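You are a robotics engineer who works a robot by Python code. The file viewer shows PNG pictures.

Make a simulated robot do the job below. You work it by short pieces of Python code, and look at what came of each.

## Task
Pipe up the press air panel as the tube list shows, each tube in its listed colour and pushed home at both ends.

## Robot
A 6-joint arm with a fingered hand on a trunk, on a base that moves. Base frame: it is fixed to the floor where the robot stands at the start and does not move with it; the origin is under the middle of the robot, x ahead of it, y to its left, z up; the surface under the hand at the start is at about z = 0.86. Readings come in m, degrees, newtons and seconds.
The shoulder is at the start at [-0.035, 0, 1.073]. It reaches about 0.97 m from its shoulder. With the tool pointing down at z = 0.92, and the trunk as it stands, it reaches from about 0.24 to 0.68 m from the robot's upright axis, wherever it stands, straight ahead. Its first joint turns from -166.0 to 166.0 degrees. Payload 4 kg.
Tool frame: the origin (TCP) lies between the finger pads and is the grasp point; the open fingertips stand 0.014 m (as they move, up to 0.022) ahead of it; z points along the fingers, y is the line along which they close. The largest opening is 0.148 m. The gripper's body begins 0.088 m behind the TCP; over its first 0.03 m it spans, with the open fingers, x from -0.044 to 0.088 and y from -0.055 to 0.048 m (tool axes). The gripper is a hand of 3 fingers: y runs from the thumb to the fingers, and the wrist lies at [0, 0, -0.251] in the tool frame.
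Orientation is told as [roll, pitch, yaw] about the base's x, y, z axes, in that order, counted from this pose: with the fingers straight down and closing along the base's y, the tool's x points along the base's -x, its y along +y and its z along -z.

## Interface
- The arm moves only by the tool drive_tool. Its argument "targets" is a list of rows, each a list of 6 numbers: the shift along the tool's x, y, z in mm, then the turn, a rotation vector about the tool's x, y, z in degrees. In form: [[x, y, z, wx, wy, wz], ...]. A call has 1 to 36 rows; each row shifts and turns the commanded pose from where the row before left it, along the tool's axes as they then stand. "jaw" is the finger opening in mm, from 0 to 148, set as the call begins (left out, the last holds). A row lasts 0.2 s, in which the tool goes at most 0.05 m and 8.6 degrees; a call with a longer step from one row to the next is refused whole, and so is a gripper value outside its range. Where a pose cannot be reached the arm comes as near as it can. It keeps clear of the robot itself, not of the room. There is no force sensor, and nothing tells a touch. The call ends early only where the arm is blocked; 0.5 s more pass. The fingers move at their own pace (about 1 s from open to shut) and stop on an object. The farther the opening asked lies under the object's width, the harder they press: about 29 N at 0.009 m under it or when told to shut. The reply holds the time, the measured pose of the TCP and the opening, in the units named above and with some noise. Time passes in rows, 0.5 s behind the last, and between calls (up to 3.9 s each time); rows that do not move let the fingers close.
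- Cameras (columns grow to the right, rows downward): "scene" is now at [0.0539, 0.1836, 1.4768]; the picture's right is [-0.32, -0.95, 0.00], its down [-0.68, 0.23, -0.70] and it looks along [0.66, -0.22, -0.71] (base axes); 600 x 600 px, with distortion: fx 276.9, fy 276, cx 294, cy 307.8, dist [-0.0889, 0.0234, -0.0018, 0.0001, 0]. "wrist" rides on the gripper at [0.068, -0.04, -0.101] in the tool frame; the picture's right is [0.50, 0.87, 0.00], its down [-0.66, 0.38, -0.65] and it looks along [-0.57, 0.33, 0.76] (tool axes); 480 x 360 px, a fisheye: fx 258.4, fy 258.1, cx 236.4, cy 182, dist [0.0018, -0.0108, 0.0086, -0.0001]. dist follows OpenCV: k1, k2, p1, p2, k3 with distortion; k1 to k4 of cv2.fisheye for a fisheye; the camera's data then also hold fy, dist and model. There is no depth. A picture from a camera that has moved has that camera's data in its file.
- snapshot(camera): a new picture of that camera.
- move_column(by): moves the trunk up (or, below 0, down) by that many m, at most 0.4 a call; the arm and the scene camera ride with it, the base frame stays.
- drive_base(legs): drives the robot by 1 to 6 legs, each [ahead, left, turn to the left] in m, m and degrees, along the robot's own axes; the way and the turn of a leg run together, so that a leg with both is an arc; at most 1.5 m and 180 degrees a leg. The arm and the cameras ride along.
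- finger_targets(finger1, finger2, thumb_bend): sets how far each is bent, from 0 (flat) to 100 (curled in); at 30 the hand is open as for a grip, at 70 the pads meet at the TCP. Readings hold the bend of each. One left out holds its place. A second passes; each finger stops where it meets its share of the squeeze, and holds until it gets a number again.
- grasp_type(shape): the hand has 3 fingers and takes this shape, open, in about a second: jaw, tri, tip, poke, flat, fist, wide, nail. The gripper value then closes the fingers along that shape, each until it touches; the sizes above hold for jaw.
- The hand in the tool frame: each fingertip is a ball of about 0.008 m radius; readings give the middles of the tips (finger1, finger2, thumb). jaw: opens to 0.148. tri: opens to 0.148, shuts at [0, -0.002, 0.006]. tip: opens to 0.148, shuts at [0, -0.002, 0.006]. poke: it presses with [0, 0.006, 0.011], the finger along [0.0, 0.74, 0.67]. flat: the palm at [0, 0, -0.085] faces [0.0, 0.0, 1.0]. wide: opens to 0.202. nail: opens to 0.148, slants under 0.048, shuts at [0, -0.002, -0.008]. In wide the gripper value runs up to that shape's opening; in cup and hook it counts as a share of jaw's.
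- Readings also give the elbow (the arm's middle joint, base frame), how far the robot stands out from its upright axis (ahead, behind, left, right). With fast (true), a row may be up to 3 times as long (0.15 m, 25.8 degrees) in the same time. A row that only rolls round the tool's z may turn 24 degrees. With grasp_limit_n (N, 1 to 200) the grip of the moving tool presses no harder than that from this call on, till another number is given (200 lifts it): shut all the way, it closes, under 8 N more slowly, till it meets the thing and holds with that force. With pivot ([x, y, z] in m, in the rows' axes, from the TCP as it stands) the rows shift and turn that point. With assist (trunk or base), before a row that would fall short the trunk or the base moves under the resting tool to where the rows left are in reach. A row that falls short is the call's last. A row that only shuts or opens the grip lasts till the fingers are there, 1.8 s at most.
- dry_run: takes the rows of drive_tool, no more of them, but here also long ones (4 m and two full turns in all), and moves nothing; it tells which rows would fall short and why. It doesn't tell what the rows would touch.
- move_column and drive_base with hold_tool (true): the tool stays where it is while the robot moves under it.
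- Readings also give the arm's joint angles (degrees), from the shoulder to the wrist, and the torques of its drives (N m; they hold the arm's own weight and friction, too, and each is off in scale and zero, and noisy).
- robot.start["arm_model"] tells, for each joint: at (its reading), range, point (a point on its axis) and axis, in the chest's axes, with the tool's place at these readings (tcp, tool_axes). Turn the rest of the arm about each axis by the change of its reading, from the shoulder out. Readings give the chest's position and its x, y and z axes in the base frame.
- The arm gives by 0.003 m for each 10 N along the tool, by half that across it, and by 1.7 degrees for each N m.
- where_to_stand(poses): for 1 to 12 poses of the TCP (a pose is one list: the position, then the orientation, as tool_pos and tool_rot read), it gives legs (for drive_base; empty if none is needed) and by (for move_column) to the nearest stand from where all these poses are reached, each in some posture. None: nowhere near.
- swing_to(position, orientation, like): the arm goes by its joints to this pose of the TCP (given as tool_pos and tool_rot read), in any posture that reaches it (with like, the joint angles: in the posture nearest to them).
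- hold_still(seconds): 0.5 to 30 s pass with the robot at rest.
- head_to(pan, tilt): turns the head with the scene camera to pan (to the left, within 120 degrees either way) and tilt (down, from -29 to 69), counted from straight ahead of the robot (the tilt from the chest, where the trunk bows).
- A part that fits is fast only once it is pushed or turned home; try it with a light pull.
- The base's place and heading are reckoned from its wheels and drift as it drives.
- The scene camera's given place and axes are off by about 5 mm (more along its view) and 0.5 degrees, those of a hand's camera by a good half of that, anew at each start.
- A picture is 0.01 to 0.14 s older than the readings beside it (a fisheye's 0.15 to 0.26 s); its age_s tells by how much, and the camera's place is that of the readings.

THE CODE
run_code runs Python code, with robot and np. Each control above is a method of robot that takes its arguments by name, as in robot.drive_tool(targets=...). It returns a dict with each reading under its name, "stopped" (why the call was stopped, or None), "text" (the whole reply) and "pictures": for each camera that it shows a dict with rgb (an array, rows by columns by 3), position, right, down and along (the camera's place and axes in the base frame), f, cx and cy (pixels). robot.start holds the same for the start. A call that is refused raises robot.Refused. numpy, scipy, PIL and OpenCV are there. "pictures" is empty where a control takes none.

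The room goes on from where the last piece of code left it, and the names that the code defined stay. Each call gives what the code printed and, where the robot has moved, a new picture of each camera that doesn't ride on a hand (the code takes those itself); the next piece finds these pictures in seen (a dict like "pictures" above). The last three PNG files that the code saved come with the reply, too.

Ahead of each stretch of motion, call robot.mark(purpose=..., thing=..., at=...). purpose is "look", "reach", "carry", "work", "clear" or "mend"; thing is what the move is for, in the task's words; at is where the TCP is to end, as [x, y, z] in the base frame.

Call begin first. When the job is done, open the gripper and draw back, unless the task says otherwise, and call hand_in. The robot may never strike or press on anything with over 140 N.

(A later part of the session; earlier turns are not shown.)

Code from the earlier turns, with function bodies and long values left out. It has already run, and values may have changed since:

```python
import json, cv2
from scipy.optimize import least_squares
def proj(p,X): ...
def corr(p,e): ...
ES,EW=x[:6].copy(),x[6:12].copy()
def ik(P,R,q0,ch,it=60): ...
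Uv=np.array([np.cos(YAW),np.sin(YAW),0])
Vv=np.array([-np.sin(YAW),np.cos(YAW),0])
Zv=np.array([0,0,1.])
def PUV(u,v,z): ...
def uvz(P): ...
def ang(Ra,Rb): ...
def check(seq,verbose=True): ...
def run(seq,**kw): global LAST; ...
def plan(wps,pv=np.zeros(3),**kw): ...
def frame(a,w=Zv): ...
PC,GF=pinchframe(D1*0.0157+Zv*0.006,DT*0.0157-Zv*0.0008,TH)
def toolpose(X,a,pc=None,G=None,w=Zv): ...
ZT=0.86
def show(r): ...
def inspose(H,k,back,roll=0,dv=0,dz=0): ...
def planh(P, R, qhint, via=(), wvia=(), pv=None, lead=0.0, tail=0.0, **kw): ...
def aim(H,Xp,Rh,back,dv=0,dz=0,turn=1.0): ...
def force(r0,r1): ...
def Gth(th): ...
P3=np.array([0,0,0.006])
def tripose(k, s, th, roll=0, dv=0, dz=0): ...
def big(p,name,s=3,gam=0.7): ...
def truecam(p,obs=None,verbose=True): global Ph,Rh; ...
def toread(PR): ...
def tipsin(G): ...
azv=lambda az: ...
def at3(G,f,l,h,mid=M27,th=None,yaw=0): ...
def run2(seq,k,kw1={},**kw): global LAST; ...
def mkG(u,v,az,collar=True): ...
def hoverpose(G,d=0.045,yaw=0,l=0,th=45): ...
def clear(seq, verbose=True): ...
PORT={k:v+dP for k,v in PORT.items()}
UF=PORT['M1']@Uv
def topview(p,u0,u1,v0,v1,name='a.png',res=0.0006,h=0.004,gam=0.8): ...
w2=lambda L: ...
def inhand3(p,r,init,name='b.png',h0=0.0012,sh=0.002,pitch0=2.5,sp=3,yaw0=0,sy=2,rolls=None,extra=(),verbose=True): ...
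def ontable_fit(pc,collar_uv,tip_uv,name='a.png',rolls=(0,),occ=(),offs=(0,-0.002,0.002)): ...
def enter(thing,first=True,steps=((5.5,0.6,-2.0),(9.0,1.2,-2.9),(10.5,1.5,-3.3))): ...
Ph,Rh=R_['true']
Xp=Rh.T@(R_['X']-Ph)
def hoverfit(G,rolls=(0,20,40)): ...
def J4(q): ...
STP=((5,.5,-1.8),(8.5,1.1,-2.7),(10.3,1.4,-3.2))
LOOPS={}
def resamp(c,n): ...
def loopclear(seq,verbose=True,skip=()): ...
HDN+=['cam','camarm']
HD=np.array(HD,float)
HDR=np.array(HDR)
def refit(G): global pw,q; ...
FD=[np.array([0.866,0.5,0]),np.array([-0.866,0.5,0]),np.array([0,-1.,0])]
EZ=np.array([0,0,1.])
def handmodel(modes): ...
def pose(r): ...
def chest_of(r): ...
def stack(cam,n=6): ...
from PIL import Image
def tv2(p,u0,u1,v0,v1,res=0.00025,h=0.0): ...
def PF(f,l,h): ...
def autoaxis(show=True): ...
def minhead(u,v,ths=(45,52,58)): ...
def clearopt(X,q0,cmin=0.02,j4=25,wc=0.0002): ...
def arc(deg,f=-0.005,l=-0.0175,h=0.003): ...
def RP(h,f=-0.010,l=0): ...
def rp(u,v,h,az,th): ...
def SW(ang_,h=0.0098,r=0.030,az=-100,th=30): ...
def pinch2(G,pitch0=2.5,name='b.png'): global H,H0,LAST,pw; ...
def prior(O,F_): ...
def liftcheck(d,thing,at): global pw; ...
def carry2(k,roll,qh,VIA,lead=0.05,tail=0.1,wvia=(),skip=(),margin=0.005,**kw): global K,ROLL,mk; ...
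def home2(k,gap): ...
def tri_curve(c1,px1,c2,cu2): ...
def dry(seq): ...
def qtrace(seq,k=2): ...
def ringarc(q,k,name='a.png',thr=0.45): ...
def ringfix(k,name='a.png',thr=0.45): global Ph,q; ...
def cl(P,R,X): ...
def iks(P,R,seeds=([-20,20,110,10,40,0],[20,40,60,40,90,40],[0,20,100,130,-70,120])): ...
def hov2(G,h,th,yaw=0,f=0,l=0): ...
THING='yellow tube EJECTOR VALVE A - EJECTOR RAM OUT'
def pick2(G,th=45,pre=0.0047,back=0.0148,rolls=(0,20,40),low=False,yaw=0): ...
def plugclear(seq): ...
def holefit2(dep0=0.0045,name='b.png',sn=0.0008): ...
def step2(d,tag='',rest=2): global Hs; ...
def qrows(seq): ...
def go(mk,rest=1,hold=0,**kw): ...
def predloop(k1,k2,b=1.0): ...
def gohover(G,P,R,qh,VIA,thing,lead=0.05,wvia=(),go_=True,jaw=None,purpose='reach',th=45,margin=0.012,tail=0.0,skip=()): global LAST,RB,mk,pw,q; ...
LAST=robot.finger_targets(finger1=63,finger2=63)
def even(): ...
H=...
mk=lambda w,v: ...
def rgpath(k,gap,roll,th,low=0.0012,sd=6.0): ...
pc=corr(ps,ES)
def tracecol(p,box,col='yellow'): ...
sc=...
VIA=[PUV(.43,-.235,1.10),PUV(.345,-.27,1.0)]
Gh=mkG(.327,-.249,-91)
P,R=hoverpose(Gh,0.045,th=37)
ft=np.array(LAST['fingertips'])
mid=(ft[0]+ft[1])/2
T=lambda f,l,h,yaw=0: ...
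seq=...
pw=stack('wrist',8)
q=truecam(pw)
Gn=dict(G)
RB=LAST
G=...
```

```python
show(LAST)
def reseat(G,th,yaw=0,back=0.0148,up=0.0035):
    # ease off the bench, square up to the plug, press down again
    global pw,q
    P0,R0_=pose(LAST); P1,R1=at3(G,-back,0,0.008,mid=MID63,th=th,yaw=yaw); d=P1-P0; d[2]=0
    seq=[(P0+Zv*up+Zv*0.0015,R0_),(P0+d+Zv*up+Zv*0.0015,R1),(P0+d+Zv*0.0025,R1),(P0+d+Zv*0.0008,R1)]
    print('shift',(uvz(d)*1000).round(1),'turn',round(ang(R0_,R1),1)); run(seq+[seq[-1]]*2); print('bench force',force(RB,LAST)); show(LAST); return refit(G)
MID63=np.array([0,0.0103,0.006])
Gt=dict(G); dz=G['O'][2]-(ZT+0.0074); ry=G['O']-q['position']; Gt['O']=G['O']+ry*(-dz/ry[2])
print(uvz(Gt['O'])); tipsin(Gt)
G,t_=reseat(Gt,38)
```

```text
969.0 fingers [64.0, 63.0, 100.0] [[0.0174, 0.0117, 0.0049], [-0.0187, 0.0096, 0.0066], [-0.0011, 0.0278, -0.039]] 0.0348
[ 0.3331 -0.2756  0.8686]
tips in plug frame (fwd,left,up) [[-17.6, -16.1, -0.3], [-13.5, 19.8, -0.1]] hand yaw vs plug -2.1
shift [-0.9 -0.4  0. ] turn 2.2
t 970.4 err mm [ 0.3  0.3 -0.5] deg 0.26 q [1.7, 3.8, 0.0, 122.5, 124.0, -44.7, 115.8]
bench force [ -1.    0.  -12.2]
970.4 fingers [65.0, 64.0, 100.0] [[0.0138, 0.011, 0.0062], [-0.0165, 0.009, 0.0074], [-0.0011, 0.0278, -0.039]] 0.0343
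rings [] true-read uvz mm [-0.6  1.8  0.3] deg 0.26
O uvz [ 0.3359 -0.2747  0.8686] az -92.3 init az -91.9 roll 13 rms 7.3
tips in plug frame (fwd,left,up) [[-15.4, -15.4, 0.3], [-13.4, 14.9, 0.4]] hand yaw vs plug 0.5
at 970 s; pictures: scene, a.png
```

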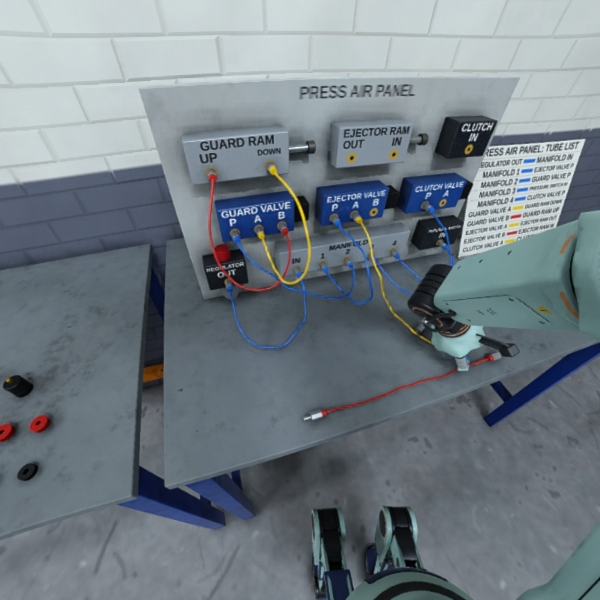

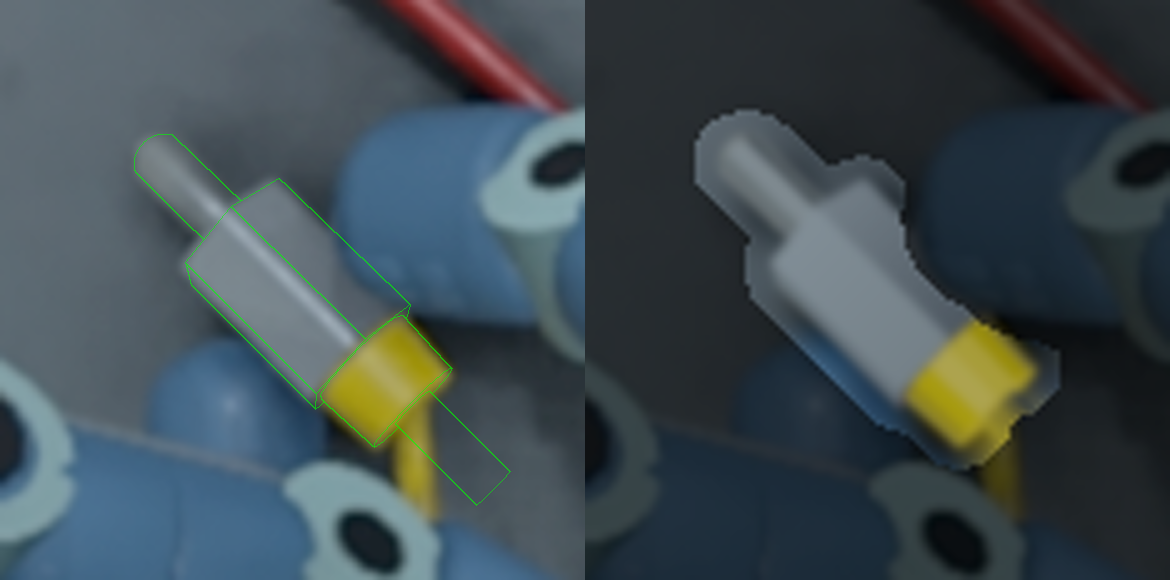

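```python
pinch2(G,pitch0=8.5)
if even():
    liftcheck(PUV(.006,.002,.017),THING,inspose(H,'EO',.014,15)[0]); show(LAST); print(even())
    pw=stack('wrist',8); H=H0=inhand3(pw,LAST,H,name='a.png',rolls=(H['roll']-10,H['roll'],H['roll']+10),pitch0=8,sy=3)
```

```text
971.4 fingers [67.0, 66.0, 100.0] [[0.0133, 0.0032, 0.005], [-0.014, 0.0046, 0.0049], [-0.0011, 0.0278, -0.039]] 0.0366
972.4 fingers [69.0, 67.0, 100.0] [[0.0123, 0.0015, 0.0052], [-0.014, 0.0031, 0.0051], [-0.0011, 0.0278, -0.039]] 0.0374
pitch before 8.5 F [-0.2 -0.7 -0.9]
pinch in plug frame mm [-15.7  -0.1   0.4] yaw,pitch [ 0.7 11.6] roll 14 tip(G) [32.7  1.3 10.2] rms 6.52
tips [[0.0123, 0.0015, 0.0052], [-0.014, 0.0031, 0.0051]] dist 26.3
973.4 fingers [69.0, 67.0, 100.0] [[0.0123, 0.0015, 0.0052], [-0.014, 0.0031, 0.0051], [-0.0011, 0.0278, -0.039]] 0.0374
True
pinch in plug frame mm [-15.1  -0.1  -0.8] yaw,pitch [1.6 9.5] roll 20 tip(G) [32.1  1.7 10.2] rms 6.59
at 973 s; pictures: scene, b.png, a.png
```

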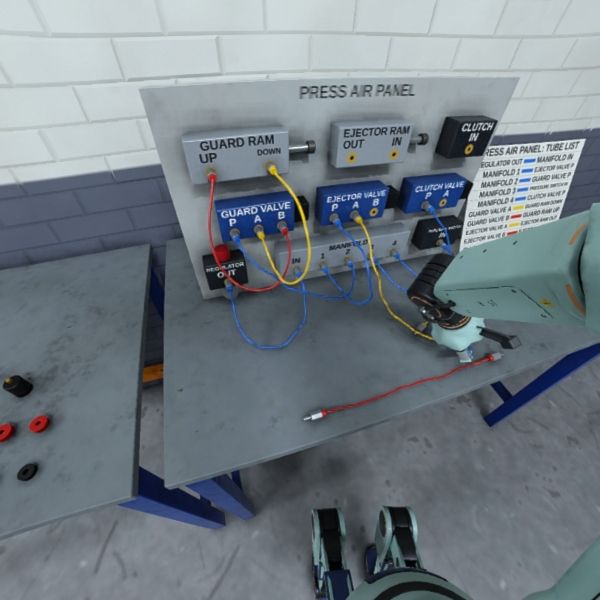

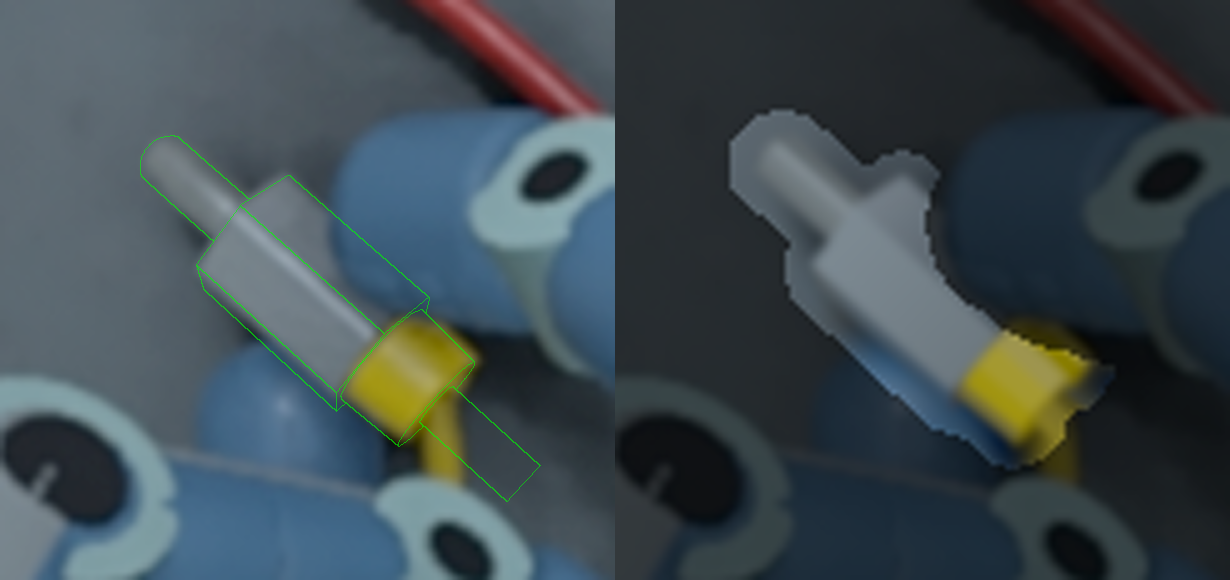

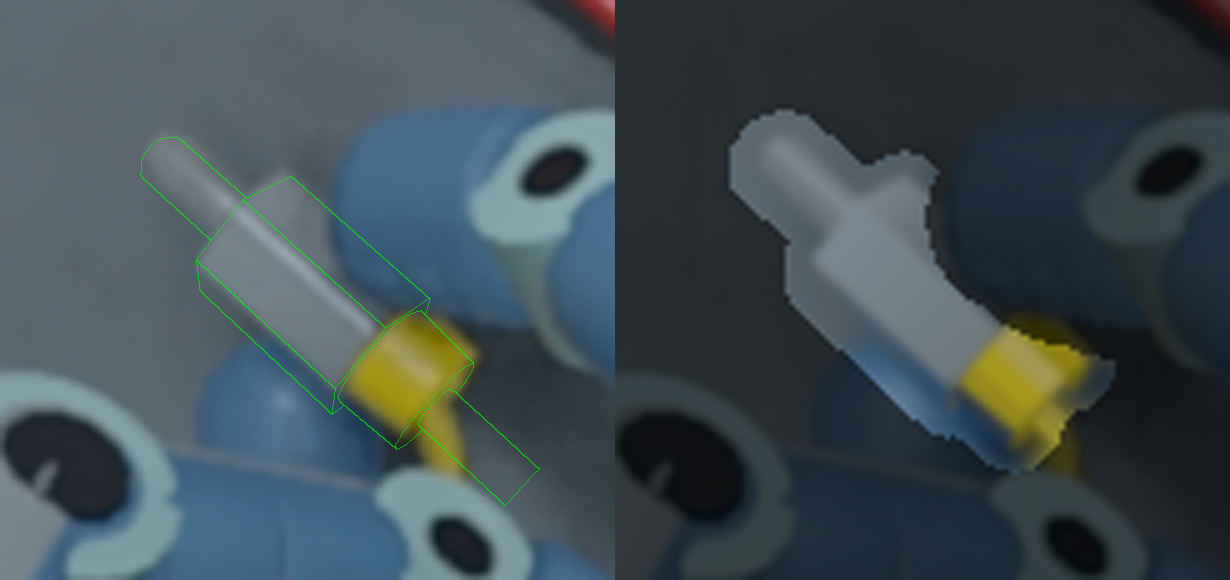

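```python
def regripq(k,H,ro,ro2,qh,th=80):
    ch=chest_of(LAST); qq=np.array(qh,float); P_,R_=inspose(H,k,-0.007,ro); qq,e=ik(P_,R_,qq,ch,200); out=[qq.copy()]
    a=R_@GF[:,0]; th0=45+np.degrees(np.arcsin(a@(Zv*np.cos(np.radians(ro))-Vv*np.sin(np.radians(ro)))))
    for f in np.linspace(0,1,30):
        qq,e2=ik(*tripose(k,0.04,th0+(th-th0)*f,ro+(ro2-ro)*f),qq,ch); e=max(e,e2); out.append(qq.copy())
    out=np.array(out); return round(e,4),out[0].round().astype(int).tolist(),out[-1].round().astype(int).tolist(),'J5',out[:,3].min().round(),out[:,3].max().round(),'|J6|min',np.abs(out[:,4]).min().round(),'J7',out[:,5].min().round(),out[:,5].max().round(),'step',np.abs(np.diff(out[1:],axis=0)).max().round()
for ro,ro2 in ((10,15),(15,15),(22,22),(30,30)):
    print(ro,ro2,iks(*inspose(H,'EO',.014,ro)),regripq('EO',H,ro,ro2,[0,11,57,22,71,167]))
for ro,ro2 in ((-30,-30),(-22,-15),(-25,0)):
    print(ro,ro2,iks(*inspose(H,'EO',.014,ro)),regripq('EO',H,ro,ro2,[-23,6,68,143,-61,4]))
```

```text
10 15 [[-2, 5, 66, 17, 65, 167], [-2, 5, 66, -163, -65, -13]] (np.float64(0.0), [-2, 9, 61, 16, 66, 168], [0, -10, 113, 126, 24, 63], 'J5', np.float64(16.0), np.float64(126.0), '|J6|min', np.float64(21.0), 'J7', np.float64(63.0), np.float64(168.0), 'step', np.float64(7.0))
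15 15 [[1, 6, 66, 23, 66, 165], [1, 6, 66, -157, -66, -15]] (np.float64(0.0), [0, 9, 60, 22, 68, 167], [0, -10, 113, 126, 24, 63], 'J5', np.float64(22.0), np.float64(126.0), '|J6|min', np.float64(21.0), 'J7', np.float64(63.0), np.float64(167.0), 'step', np.float64(7.0))
22 22 [[4, 7, 65, 31, 69, 163], [4, 7, 65, -149, -69, -17]] (np.float64(0.0), [3, 11, 60, 30, 70, 165], [1, -10, 113, 124, 26, 72], 'J5', np.float64(30.0), np.float64(124.0), '|J6|min', np.float64(24.0), 'J7', np.float64(72.0), np.float64(165.0), 'step', np.float64(6.0))
30 30 [[8, 8, 65, 40, 72, 162], [8, 8, 65, -140, -72, -18]] (np.float64(0.0), [6, 12, 60, 39, 72, 164], [2, -10, 113, 123, 28, 81], 'J5', np.float64(39.0), np.float64(123.0), '|J6|min', np.float64(28.0), 'J7', np.float64(81.0), np.float64(164.0), 'step', np.float64(6.0))
-30 -30 [[-23, 2, 76, 141, -58, 7]] (np.float64(0.0), [-22, 5, 71, 142, -59, 5], [-6, -11, 115, -18, -18, 165], 'J5', np.float64(-18.0), np.float64(143.0), '|J6|min', np.float64(5.0), 'J7', np.float64(4.0), np.float64(165.0), 'step', np.float64(30.0))
-22 -15 [[-19, 2, 74, 153, -58, 2]] (np.float64(0.0), [-19, 6, 68, 153, -59, 1], [-4, -11, 114, 327, -18, -166], 'J5', np.float64(153.0), np.float64(327.0), '|J6|min', np.float64(4.0), 'J7', np.float64(-166.0), np.float64(1.0), 'step', np.float64(44.0))
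-25 0 [[-20, 2, 75, 148, -58, 4]] (np.float64(0.0), [-20, 5, 69, 149, -59, 3], [-2, -11, 113, 314, -20, -139], 'J5', np.float64(149.0), np.float64(314.0), '|J6|min', np.float64(10.0), 'J7', np.float64(-139.0), np.float64(3.0), 'step', np.float64(15.0))
at 973 s; pictures: none, as the robot has not moved
```

```python
def preview(k,roll,qh,VIA,lead=0.05,tail=0.1,wvia=(),skip=()):
    P,R=inspose(H,k,0.014,roll); sq=planh(P,R,np.array(qh,float),via=VIA,lead=lead,tail=tail,wvia=wvia,w=7.5,v=0.034)
    print(check(sq),round(clear(sq),3),round(loopclear(sq,skip=skip),3),dry(sq),plugclear(sq)); qtrace(sq); return sq
VIA=[PUV(.375,-.255,1.0),PUV(.43,-.19,1.14),PUV(.51,-.11,1.195)]
sq=preview('EO',22,[4,7,65,31,69,163],VIA,skip=('EA-tail',))
```

```text
rows 20 ok True ikerr 0.0 qend [  4.   7.  65.  31.  69. 163.] min [  1. -26.  65.  31. -47. 113.] max [ 21.   7. 132. 126.  69. 163.] step [3. 6. 9. 7. 9. 4.] zmin 0.8825 umax 0.586
panel clearance mm 35.1 (19, 'f21')
True 0.035 0.081 True {'EA-tail': 18}
0 [  1.   2. 121. 126. -47. 113.] [ 0.344 -0.26   0.892] az -92 el -7
2 [  2.  -5. 125. 120. -39. 116.] [ 0.355 -0.261  0.933] az -86 el -4
4 [  5. -14. 130. 110. -26. 122.] [ 0.368 -0.257  0.977] az -76 el 0
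6 [ 11. -20. 132.  97. -11. 129.] [ 0.384 -0.249  1.029] az -67 el 5
8 [ 16. -25. 130.  84.   5. 136.] [ 0.403 -0.225  1.086] az -55 el 9
10 [ 20. -25. 123.  70.  22. 143.] [ 0.427 -0.194  1.135] az -41 el 11
12 [ 20. -21. 111.  57.  37. 150.] [ 0.456 -0.161  1.168] az -27 el 7
14 [ 16. -14.  96.  46.  51. 156.] [ 0.488 -0.128  1.19 ] az -14 el 2
16 [ 10.  -3.  78.  35.  64. 162.] [ 0.523 -0.102  1.194] az -4 el -6
18 [  5.   6.  66.  31.  69. 163.] [ 0.567 -0.083  1.181] az 2 el -9
19 [  4.   7.  65.  31.  69. 163.] [ 0.574 -0.081  1.177] az 2 el -9
at 973 s; pictures: scene
```

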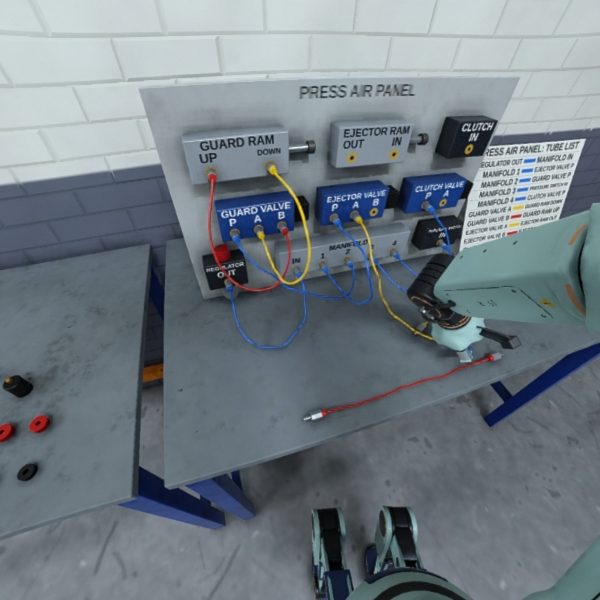

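```python
VIA=[PUV(.368,-.25,1.03),PUV(.415,-.18,1.165),PUV(.505,-.105,1.203)]
robot.mark(purpose='carry',thing=THING,at=inspose(H,'EO',.014,22)[0].round(3).tolist())
e=carry2('EO',22,[4,7,65,31,69,163],VIA,lead=0.12,skip=('EA-tail',),pitch0=10,sp=2.5,yaw0=1,sy=2.5); print(e)
```

```text
rows 21 ok True ikerr 0.0 qend [  4.   7.  65.  31.  69. 163.] min [  1. -30.  65.  31. -47. 113.] max [ 20.   7. 133. 126.  69. 163.] step [ 3.  6. 10.  7.  9.  4.] zmin 0.8828 umax 0.586
panel clearance mm 35.1 (20, 'f21')
t 978.2 err mm [-1.2 -2.   1.5] deg 0.33 q [4.4, 6.6, 0.0, 65.4, 31.9, 69.0, 163.2]
978.2 fingers [69.0, 67.0, 100.0] [[0.0123, 0.0015, 0.0052], [-0.014, 0.0031, 0.0051], [-0.0011, 0.0278, -0.039]] 0.0376
pinch in plug frame mm [-16.1  -0.1   1.2] yaw,pitch [ 0.3 13.9] roll 5 tip(G) [33.1  1.1 10.7] rms 6.28
  EO [ 2.9 -1.1] q 0.044 r 9.63 True
rings ['EO'] cam shift uvz mm [ 1.2 -0.8 -0.3] res px [-0.01 -0.02]
tip-port uvz mm [-14.4  -3.9   0.5] yaw,pitch [-2.9  3.7]
patches ['EO', 'EOl', 't2', 't3', 't4', 't5', 't6']
[-14.3967  -3.8574   0.4619]
at 978 s; pictures: scene, b.png, w.png
```

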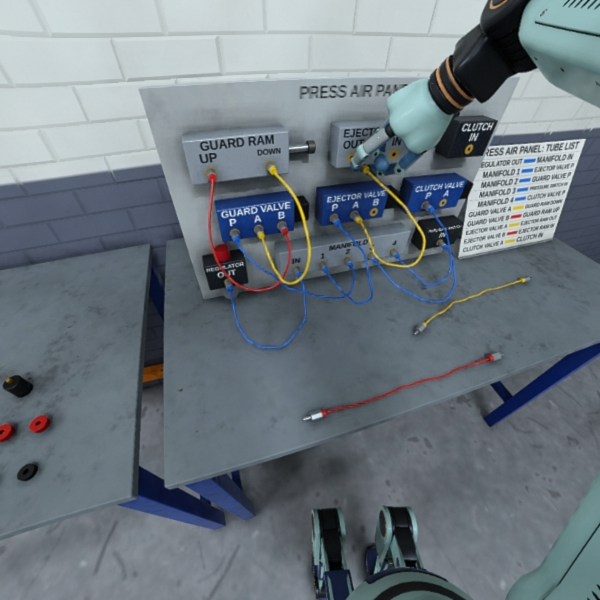

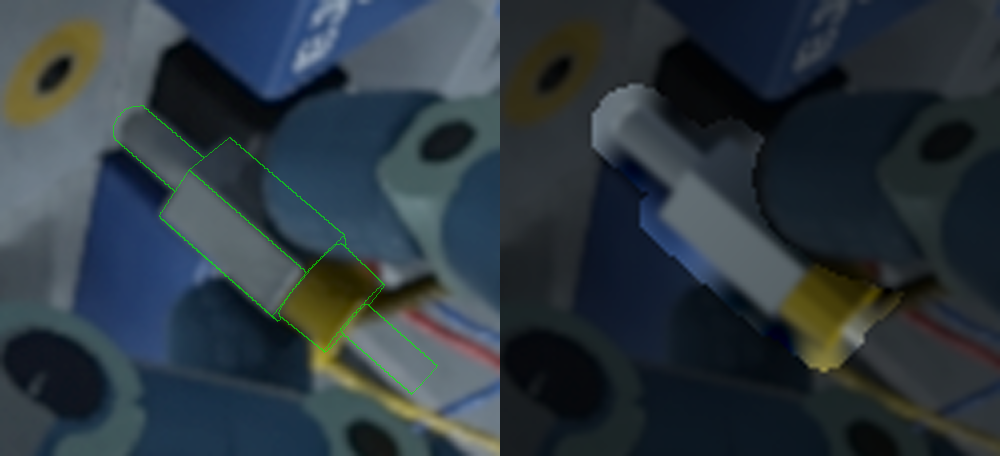

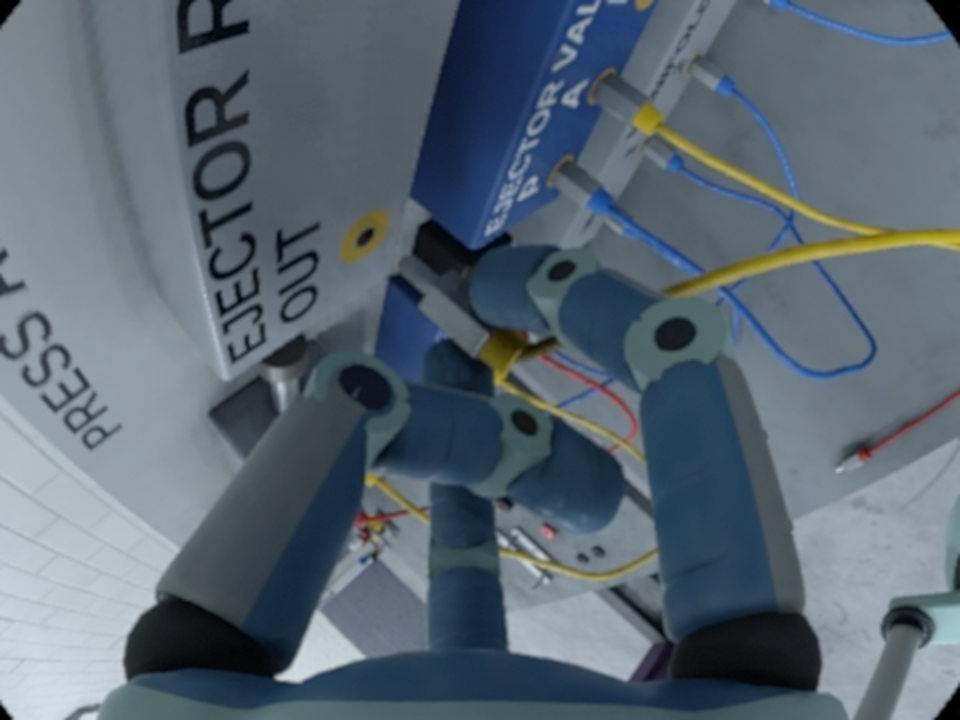

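```python
print(iks(*aim(H,Xp,Rh,-0.009)))
dep=enter(THING,steps=STP); print(dep); show(LAST)
```

```text
[[3, 15, 50, 30, 79, 167], [3, 15, 50, -150, -79, -13]]
t 979.7 err mm [ 0.2  0.1 -0.8] deg 0.27 q [3.3, 14.0, 0.0, 52.2, 29.7, 78.0, 166.1]
mouth hand [ 2.4 -0.2  0.4] collar shift fwd,side [-4.7 -1.1] cc 0.712 depth -2.2 F [-1.4 -0.3  1.3]
HALT at mouth
None
979.7 fingers [72.0, 71.0, 100.0] [[0.0054, 0.0008, 0.0018], [-0.0063, 0.0033, 0.0026], [-0.0005, 0.0282, -0.0404]] 0.0355
at 980 s; pictures: scene, a.png
```

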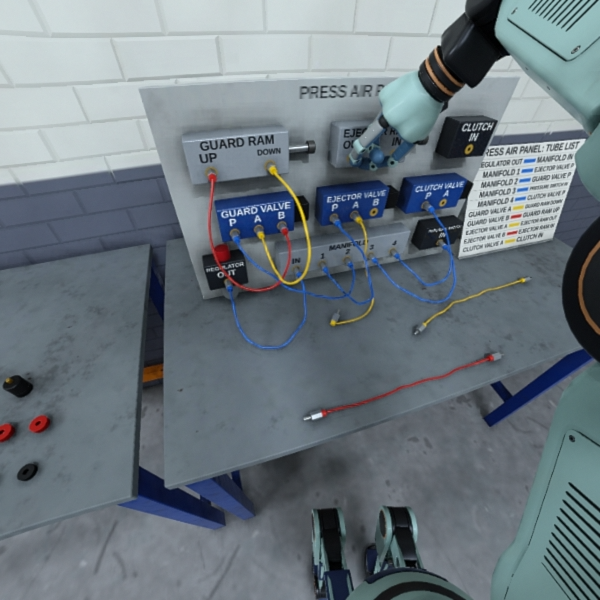

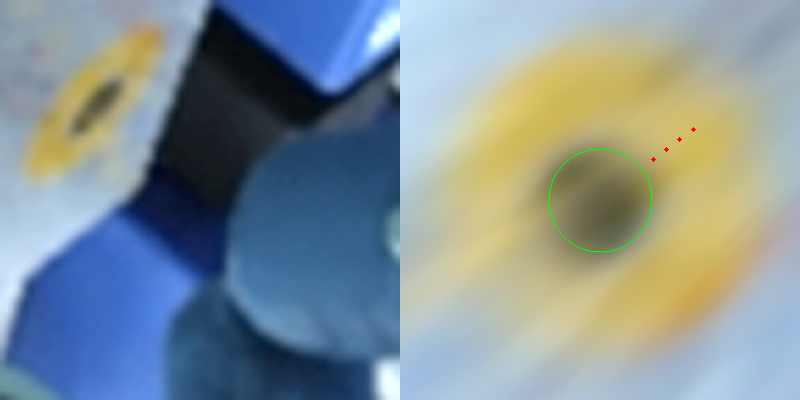

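```python
ps=stack('scene',12); topview(ps,0.25,0.70,-0.40,0.15,name='a.png',res=0.0005)
Image.fromarray(ps['rgb'][195:360,270:470]).resize((1200,990),Image.BICUBIC).save('b.png')
pw=stack('wrist',8); big(pw,'w.png',2); q=truecam(pw)
```

```text
rings [] true-read uvz mm [-1.5 -1.3 -0.5] deg 0.08
at 980 s; pictures: a.png, b.png, w.png
```

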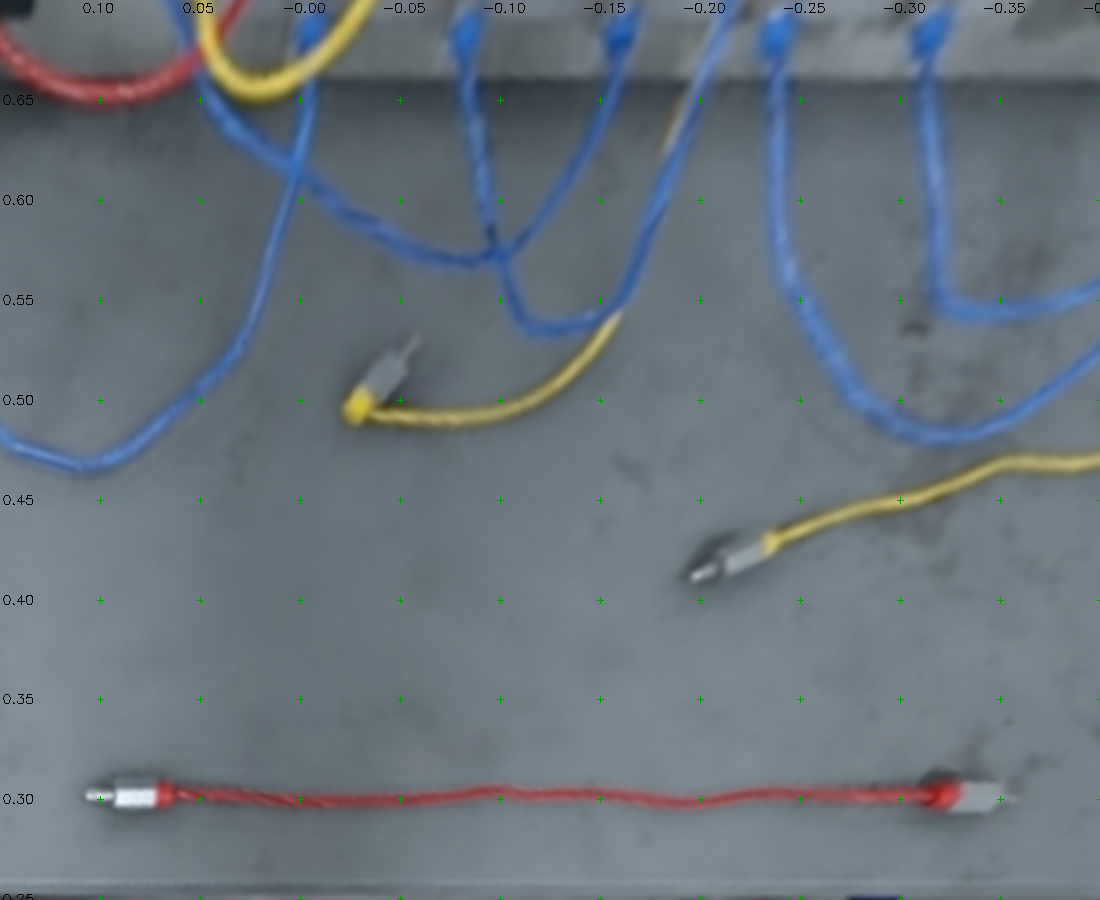

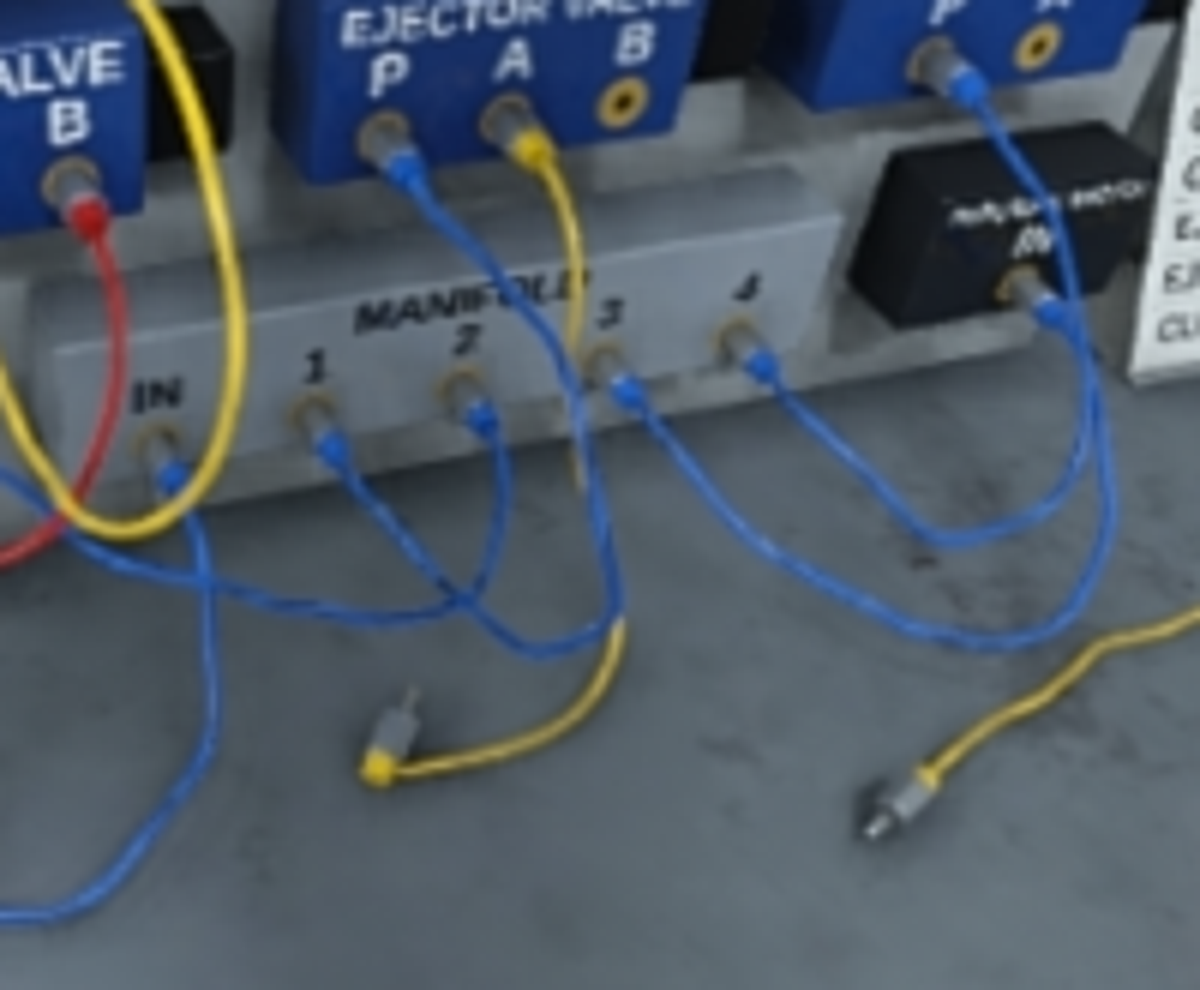

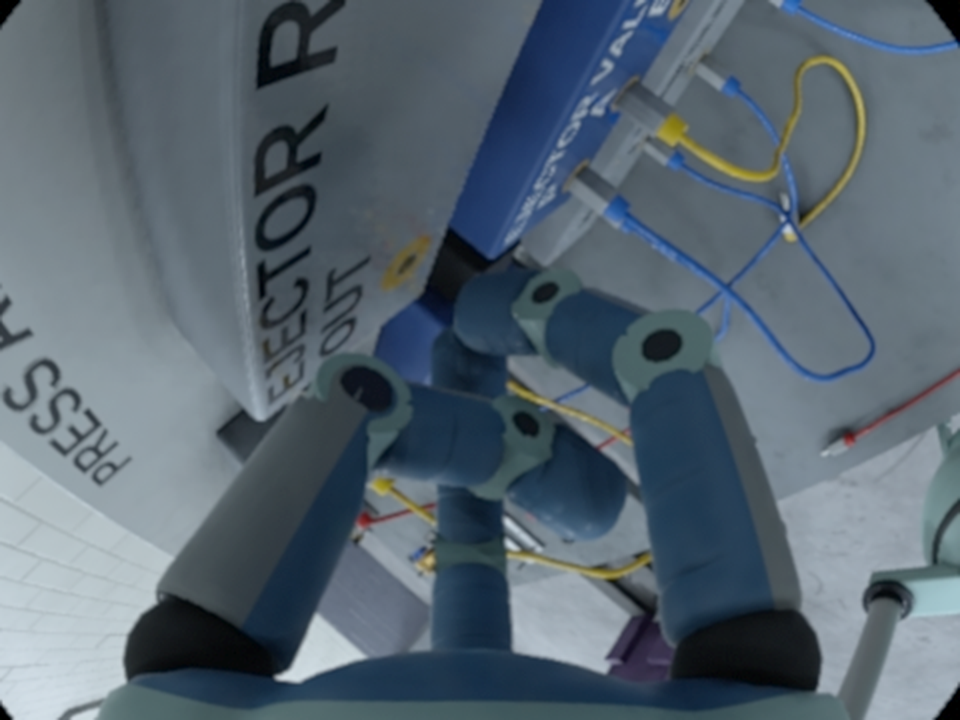

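```python
pc=corr(ps,ES); print(FD,EZ)
G=ontable_fit(pc,(270+378/6-.42,195+770/6-.42),(270+415/6-.42,195+690/6-.42),rolls=(0,30),name='b.png')
sc=np.array([(550,170),(570,230),(577,300),(572,370),(580,470),(600,560),(620,625),(600,680),(550,735),(480,760),(400,770)])/6+[270-.42,195-.42]
wr=w2([(690,145),(720,165),(750,177),(773,170),(785,135),(797,105),(799,75),(815,60),(840,68),(858,100),(861,135),(845,180),(815,215),(797,231)])
def fitloop2(k1,obs,endB,X0,Lt=0.378,N=24):
    A=PORT[k1]-Uv*0.031; B=endB; h=Lt/N; X0=resamp(np.array([A]+list(X0)+[B]),N+1); cs=[(c,resamp(cu,150)) for c,cu in obs]
    def f(x):
        X=np.r_[[A],x.reshape(-1,3),[B]]; E=np.r_[[A+Uv*h],X]
        r=[(np.linalg.norm(np.diff(X,axis=0),axis=1)-h)/0.001,(np.diff(E,2,axis=0)/0.005).ravel(),np.maximum(0,ZT+0.003-X[:,2])/0.0005]
        for c,cu in cs:
            U=resamp(proj(c,X),200); D=np.linalg.norm(cu[::4,None]-U[None],axis=2); r.append(D.min(1)/1.0)
        return np.concatenate(r)
    x=least_squares(f,X0[1:-1].ravel(),max_nfev=80).x; X=np.r_[[A],x.reshape(-1,3),[B]]; LOOPS[k1+'-tail']=resamp(X,60); return X
X=fitloop2('EA',[(pc,sc),(q,wr)],G['O']-G['a']*0.027,[PUV(.55,-.108,1.03),PUV(.54,-.115,.96),PUV(.54,-.14,.89),PUV(.52,-.13,.866),PUV(.49,-.08,.865)])
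print(uvz(X).round(3).tolist())
I=cv2.resize(pw['rgb'][:160,280:480],None,fx=5,fy=5,interpolation=cv2.INTER_CUBIC)
for p_ in proj(q,LOOPS['EA-tail']): cv2.circle(I,(int((p_[0]-280+.5)*5),int((p_[1]+.5)*5)),2,(255,0,0),-1)
Image.fromarray(I).save('a.png')
```

```text
[array([0.866, 0.5  , 0.   ]), array([-0.866,  0.5  ,  0.   ]), array([ 0., -1.,  0.])] [0. 0. 1.]
O uvz [ 0.5153 -0.0464  0.8683] az -42.1 init az -41.3 roll -10 rms 9.2
[[0.59, -0.107, 1.062], [0.575, -0.106, 1.059], [0.562, -0.107, 1.05], [0.555, -0.108, 1.036], [0.552, -0.109, 1.021], [0.553, -0.112, 1.005], [0.555, -0.116, 0.99], [0.557, -0.121, 0.975], [0.559, -0.127, 0.961], [0.563, -0.132, 0.946], [0.568, -0.137, 0.932], [0.567, -0.143, 0.917], [0.564, -0.149, 0.903], [0.567, -0.156, 0.889], [0.555, -0.154, 0.88], [0.54, -0.152, 0.875], [0.526, -0.145, 0.872], [0.514, -0.134, 0.868], [0.505, -0.122, 0.866], [0.498, -0.107, 0.864], [0.493, -0.092, 0.864], [0.491, -0.076, 0.864], [0.49, -0.06, 0.865], [0.491, -0.044, 0.867], [0.495, -0.028, 0.868]]
at 980 s; pictures: b.png, a.png
```

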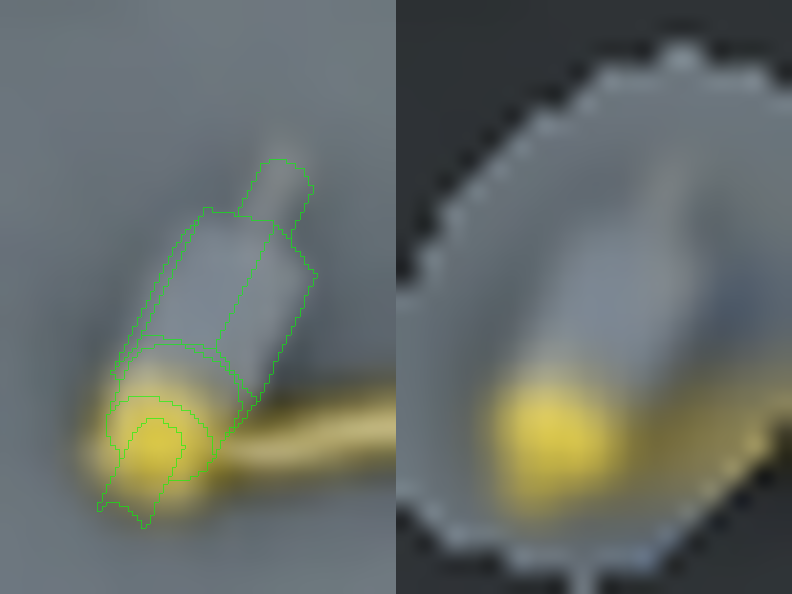

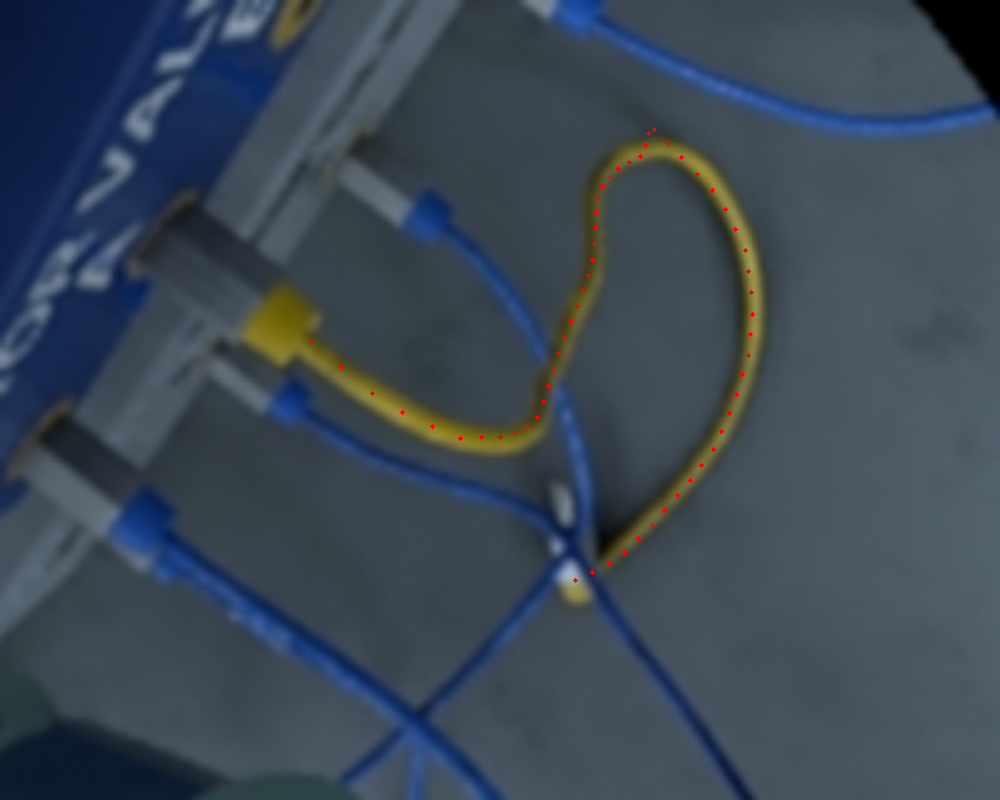

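```python
def cage(u,v,z,az,th,roll=0):
    w=Zv*np.cos(np.radians(roll))-frame(azv(az))[:,1]*np.sin(np.radians(roll)); return toolpose(PUV(u,v,z),azv(az),pc=P3,G=Gth(th),w=w)
def cagemodel(r):
    Ps=[];Rs=[];Ns=[]
    for j in range(3):
        e=r-0.021; K_=resamp([(0.036,-0.091),(0.05+e*0.45,-0.04),(0.034+e*0.8,-0.01),(r,0.006)],12); Ps+=[FD[j]*a+EZ*b for a,b in K_]; Rs+=list(np.linspace(0.0125,0.008,12)); Ns+=[('f1','f2','th')[j]+'.%d'%i for i in range(12)]
    a,b,c=handmodel(('pinch',)*3); return np.r_[Ps,a[27:]],np.r_[Rs,b[27:]],Ns+c[27:]
def clm(P,R,X,M):
    D=np.linalg.norm((P+M[0]@R.T)[:,None]-X[None],axis=2)-M[1][:,None]-0.0025; a_=np.unravel_index(D.argmin(),D.shape)[0]; return int(round(D.min()*1000)),M[2][a_]
MO=cagemodel(0.029); MC=cagemodel(0.009); print(P3)
OTH=np.concatenate([X_ for n_,X_ in LOOPS.items() if n_!='EA-tail']); PLG=np.array([PORT[k_]-Uv*s_ for k_ in ('EP','EA','M2','M3','M1') for s_ in (0.005,0.015,0.025)])
for az,th,ro in ((20,65,20),(25,70,20),(30,70,15),(30,60,15),(25,75,25),(35,65,10),(15,60,25)):
    for z in (1.0,1.01):
        T0=PUV(.553,-.112,z); a=azv(az); l=frame(a)[:,1]; c=T0+a*0.022-l*0.004; Pp=cage(*uvz(c),az,th,ro)
        path=[cage(*uvz(c-a*s_),az,th,ro) for s_ in (0.05,0.035,0.025,0.015,0.007,0)]
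        print(az,th,ro,z,(iks(*Pp) or [None])[0],'tube',min(clm(*p_,LOOPS['EA-tail'],MO) for p_ in path),'loops',min(clm(*p_,OTH,MO) for p_ in path),'plugs',clm(*Pp,PLG,MO)[0]-6,'panel',round(UF-((Pp[0]+MO[0]@Pp[1].T)@Uv+MO[1]).max(),3))
```

```text
[0.    0.    0.006]
20 65 20 1.0 [15, 11, 107, 91, 55, 79] tube (3, 'f1.11') loops (33, 'f1.11') plugs 11 panel 0.023
20 65 20 1.01 [15, 10, 106, 90, 55, 81] tube (6, 'f1.11') loops (31, 'f2.5') plugs 5 panel 0.023
25 70 20 1.0 [16, 13, 107, 95, 61, 73] tube (3, 'f1.11') loops (31, 'f1.11') plugs 12 panel 0.026
25 70 20 1.01 [16, 13, 106, 94, 61, 75] tube (5, 'th.9') loops (36, 'f2.5') plugs 6 panel 0.026
30 70 15 1.0 [17, 15, 104, 91, 64, 69] tube (4, 'th.11') loops (32, 'f1.11') plugs 10 panel 0.027
30 70 15 1.01 [17, 14, 104, 90, 64, 71] tube (0, 'th.9') loops (41, 'f1.11') plugs 4 panel 0.027
30 60 15 1.0 [15, 14, 98, 77, 61, 83] tube (2, 'th.7') loops (34, 'f1.11') plugs 4 panel 0.023
30 60 15 1.01 [15, 13, 97, 76, 61, 84] tube (-3, 'th.8') loops (37, 'f2.5') plugs -2 panel 0.023
25 75 25 1.0 [17, 15, 109, 101, 65, 72] tube (1, 'f1.11') loops (29, 'f1.11') plugs 17 panel 0.027
25 75 25 1.01 [17, 14, 109, 100, 65, 73] tube (4, 'f1.11') loops (35, 'f2.6') plugs 10 panel 0.027
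35 65 10 1.0 [16, 15, 99, 81, 64, 71] tube (-2, 'th.8') loops (34, 'f1.11') plugs 7 panel 0.027
35 65 10 1.01 [16, 14, 98, 81, 64, 73] tube (-6, 'th.8') loops (36, 'th.10') plugs 1 panel 0.027
15 60 25 1.0 [14, 10, 105, 86, 52, 91] tube (1, 'f1.11') loops (27, 'f2.5') plugs 14 panel 0.021
15 60 25 1.01 [14, 9, 105, 85, 53, 92] tube (5, 'f1.11') loops (25, 'f2.5') plugs 7 panel 0.021
at 980 s; pictures: none, as the robot has not moved
```

```python
AZ,THC,RO=20,68,20; T0=PUV(.5535,-.1135,.999); a=azv(AZ); l=frame(a)[:,1]; cc0=T0+a*0.022-l*0.004
P,R=cage(*uvz(cc0-a*0.047),AZ,THC,RO); print(iks(P,R))
VIA=[PUV(.52,-.11,1.17),PUV(.47,-.15,1.09),PUV(.485,-.138,1.02)]
mk=lambda w,v: planh(P,R,np.array([17,4,118,95,55,76.]),via=VIA,lead=0.1,tail=0.1,pv=P3,w=w,v=v)
sq=mk(7.5,.036); MO=cagemodel(0.032); print(check(sq),dry(sq),[clm(*p_,OTH,MO)[0] for p_ in sq],[clm(*p_,LOOPS['EA-tail'],MO)[0] for p_ in sq]); qtrace(sq)
if check(sq,False) and min(clm(*p_,OTH,MO)[0] for p_ in sq)>12:
    robot.mark(purpose='mend',thing=THING,at=cage(*uvz(cc0),AZ,THC,RO)[0].round(3).tolist())
    run2(sq+[sq[-1]],3,jaw=48); show(LAST); pw=stack('wrist',6); q=truecam(pw); ps=stack('scene',4)
    I=cv2.resize(pw['rgb'],None,fx=2,fy=2,interpolation=cv2.INTER_CUBIC)
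    for p_ in proj(q,LOOPS['EA-tail']): cv2.circle(I,(int((p_[0]+.5)*2),int((p_[1]+.5)*2)),2,(255,0,0),-1)
    Image.fromarray(I).save('w.png')
```

```text
[[20, 8, 115, 95, 61, 72], [20, 8, 115, -85, -61, -108]]
rows 12 ok True ikerr 0.0 qend [ 20.   8. 115.  95.  61.  72.] min [ 3. -3. 52. 30. 61. 72.] max [ 28.  14. 120.  95.  78. 166.] step [ 6.  5. 11.  9.  2. 13.] zmin 0.9685 umax 0.5978
True True [104, 105, 102, 97, 84, 74, 61, 47, 35, 27, 30, 33] [95, 98, 102, 106, 106, 106, 95, 77, 59, 38, 18, 13]
0 [  4.  13.  54.  30.  78. 166.] [ 0.581 -0.083  1.18 ] az 5 el -14
2 [ 11.   4.  70.  37.  76. 155.] [ 0.528 -0.101  1.171] az 7 el -12
4 [ 22.  -2.  89.  54.  72. 131.] [ 0.484 -0.13   1.137] az 9 el -2
6 [ 28.  -3. 105.  69.  68. 109.] [ 0.465 -0.148  1.08 ] az 8 el 7
8 [ 26.   1. 117.  85.  63.  85.] [ 0.478 -0.138  1.018] az 8 el 16
10 [ 21.   7. 116.  95.  61.  72.] [ 0.52  -0.126  0.993] az 11 el 21
11 [ 20.   8. 115.  95.  61.  72.] [ 0.528 -0.124  0.992] az 12 el 22
t 983.4 err mm [-0.2  1.1 -1.3] deg 0.31 q [20.0, 7.8, 0.0, 115.0, 95.1, 60.2, 71.5]
983.4 jaw [57.0, 57.0, 57.0] [[0.0267, 0.0163, 0.0055], [-0.028, 0.0162, 0.0058], [0.0, -0.0316, 0.0055]] 0.0482
rings ['EB'] true-read uvz mm [-0.3 -1.9  0.5] deg 0.18
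at 983 s; pictures: scene, w.png
```

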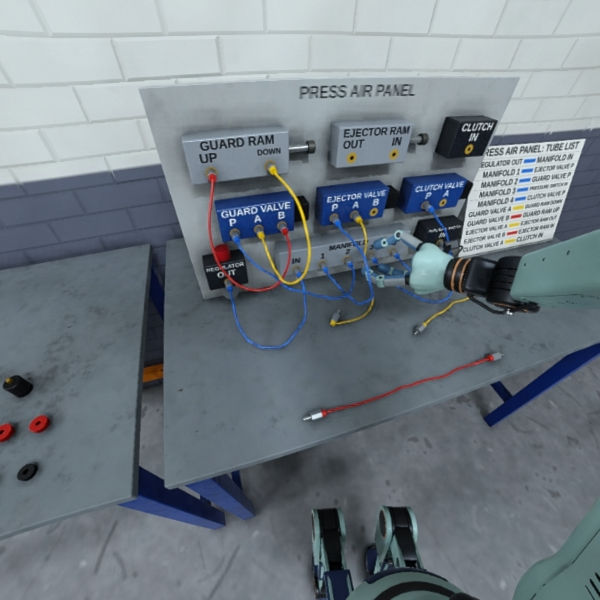

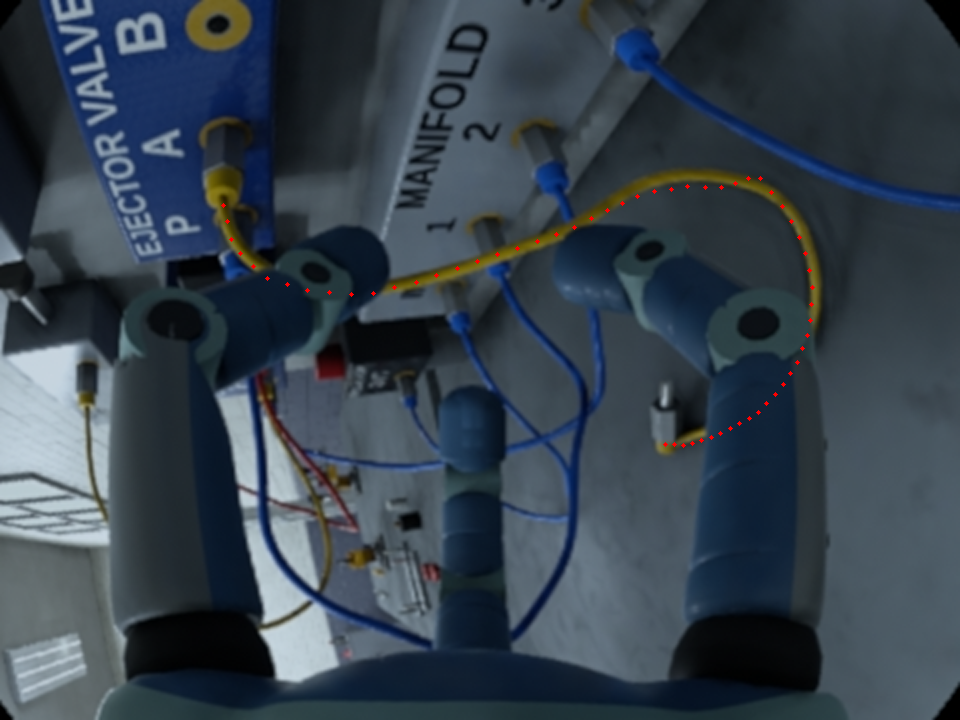

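```python
Pc,Rc=toread(cage(*uvz(cc0),AZ,THC,RO)); sq=plan([(Pc,Rc)],P3,v=0.018,ramp=1)
print([clm(*p_,LOOPS['EA-tail'],MO) for p_ in sq],clm(*sq[-1],PLG,MO)); RB=LAST
run2(sq+[sq[-1]],len(sq),jaw=2); show(LAST); print(force(RB,LAST)); pw=stack('wrist',4); big(pw,'w.png',2)
```

```text
[(8, 'th.11'), (5, 'f1.11'), (5, 'f1.11'), (8, 'f1.10')] (17, 'th.9')
t 986.8 err mm [-1.4  0.6  1.2] deg 0.17 q [14.7, 11.1, 0.0, 109.1, 96.1, 55.9, 74.2]
986.8 jaw [70.0, 70.0, 70.0] [[0.0062, 0.0037, 0.0061], [-0.0066, 0.0037, 0.0057], [-0.0004, -0.0047, 0.0065]] 0.0001
[-0.7 -0.2  0.8]
at 987 s; pictures: scene, w.png
```

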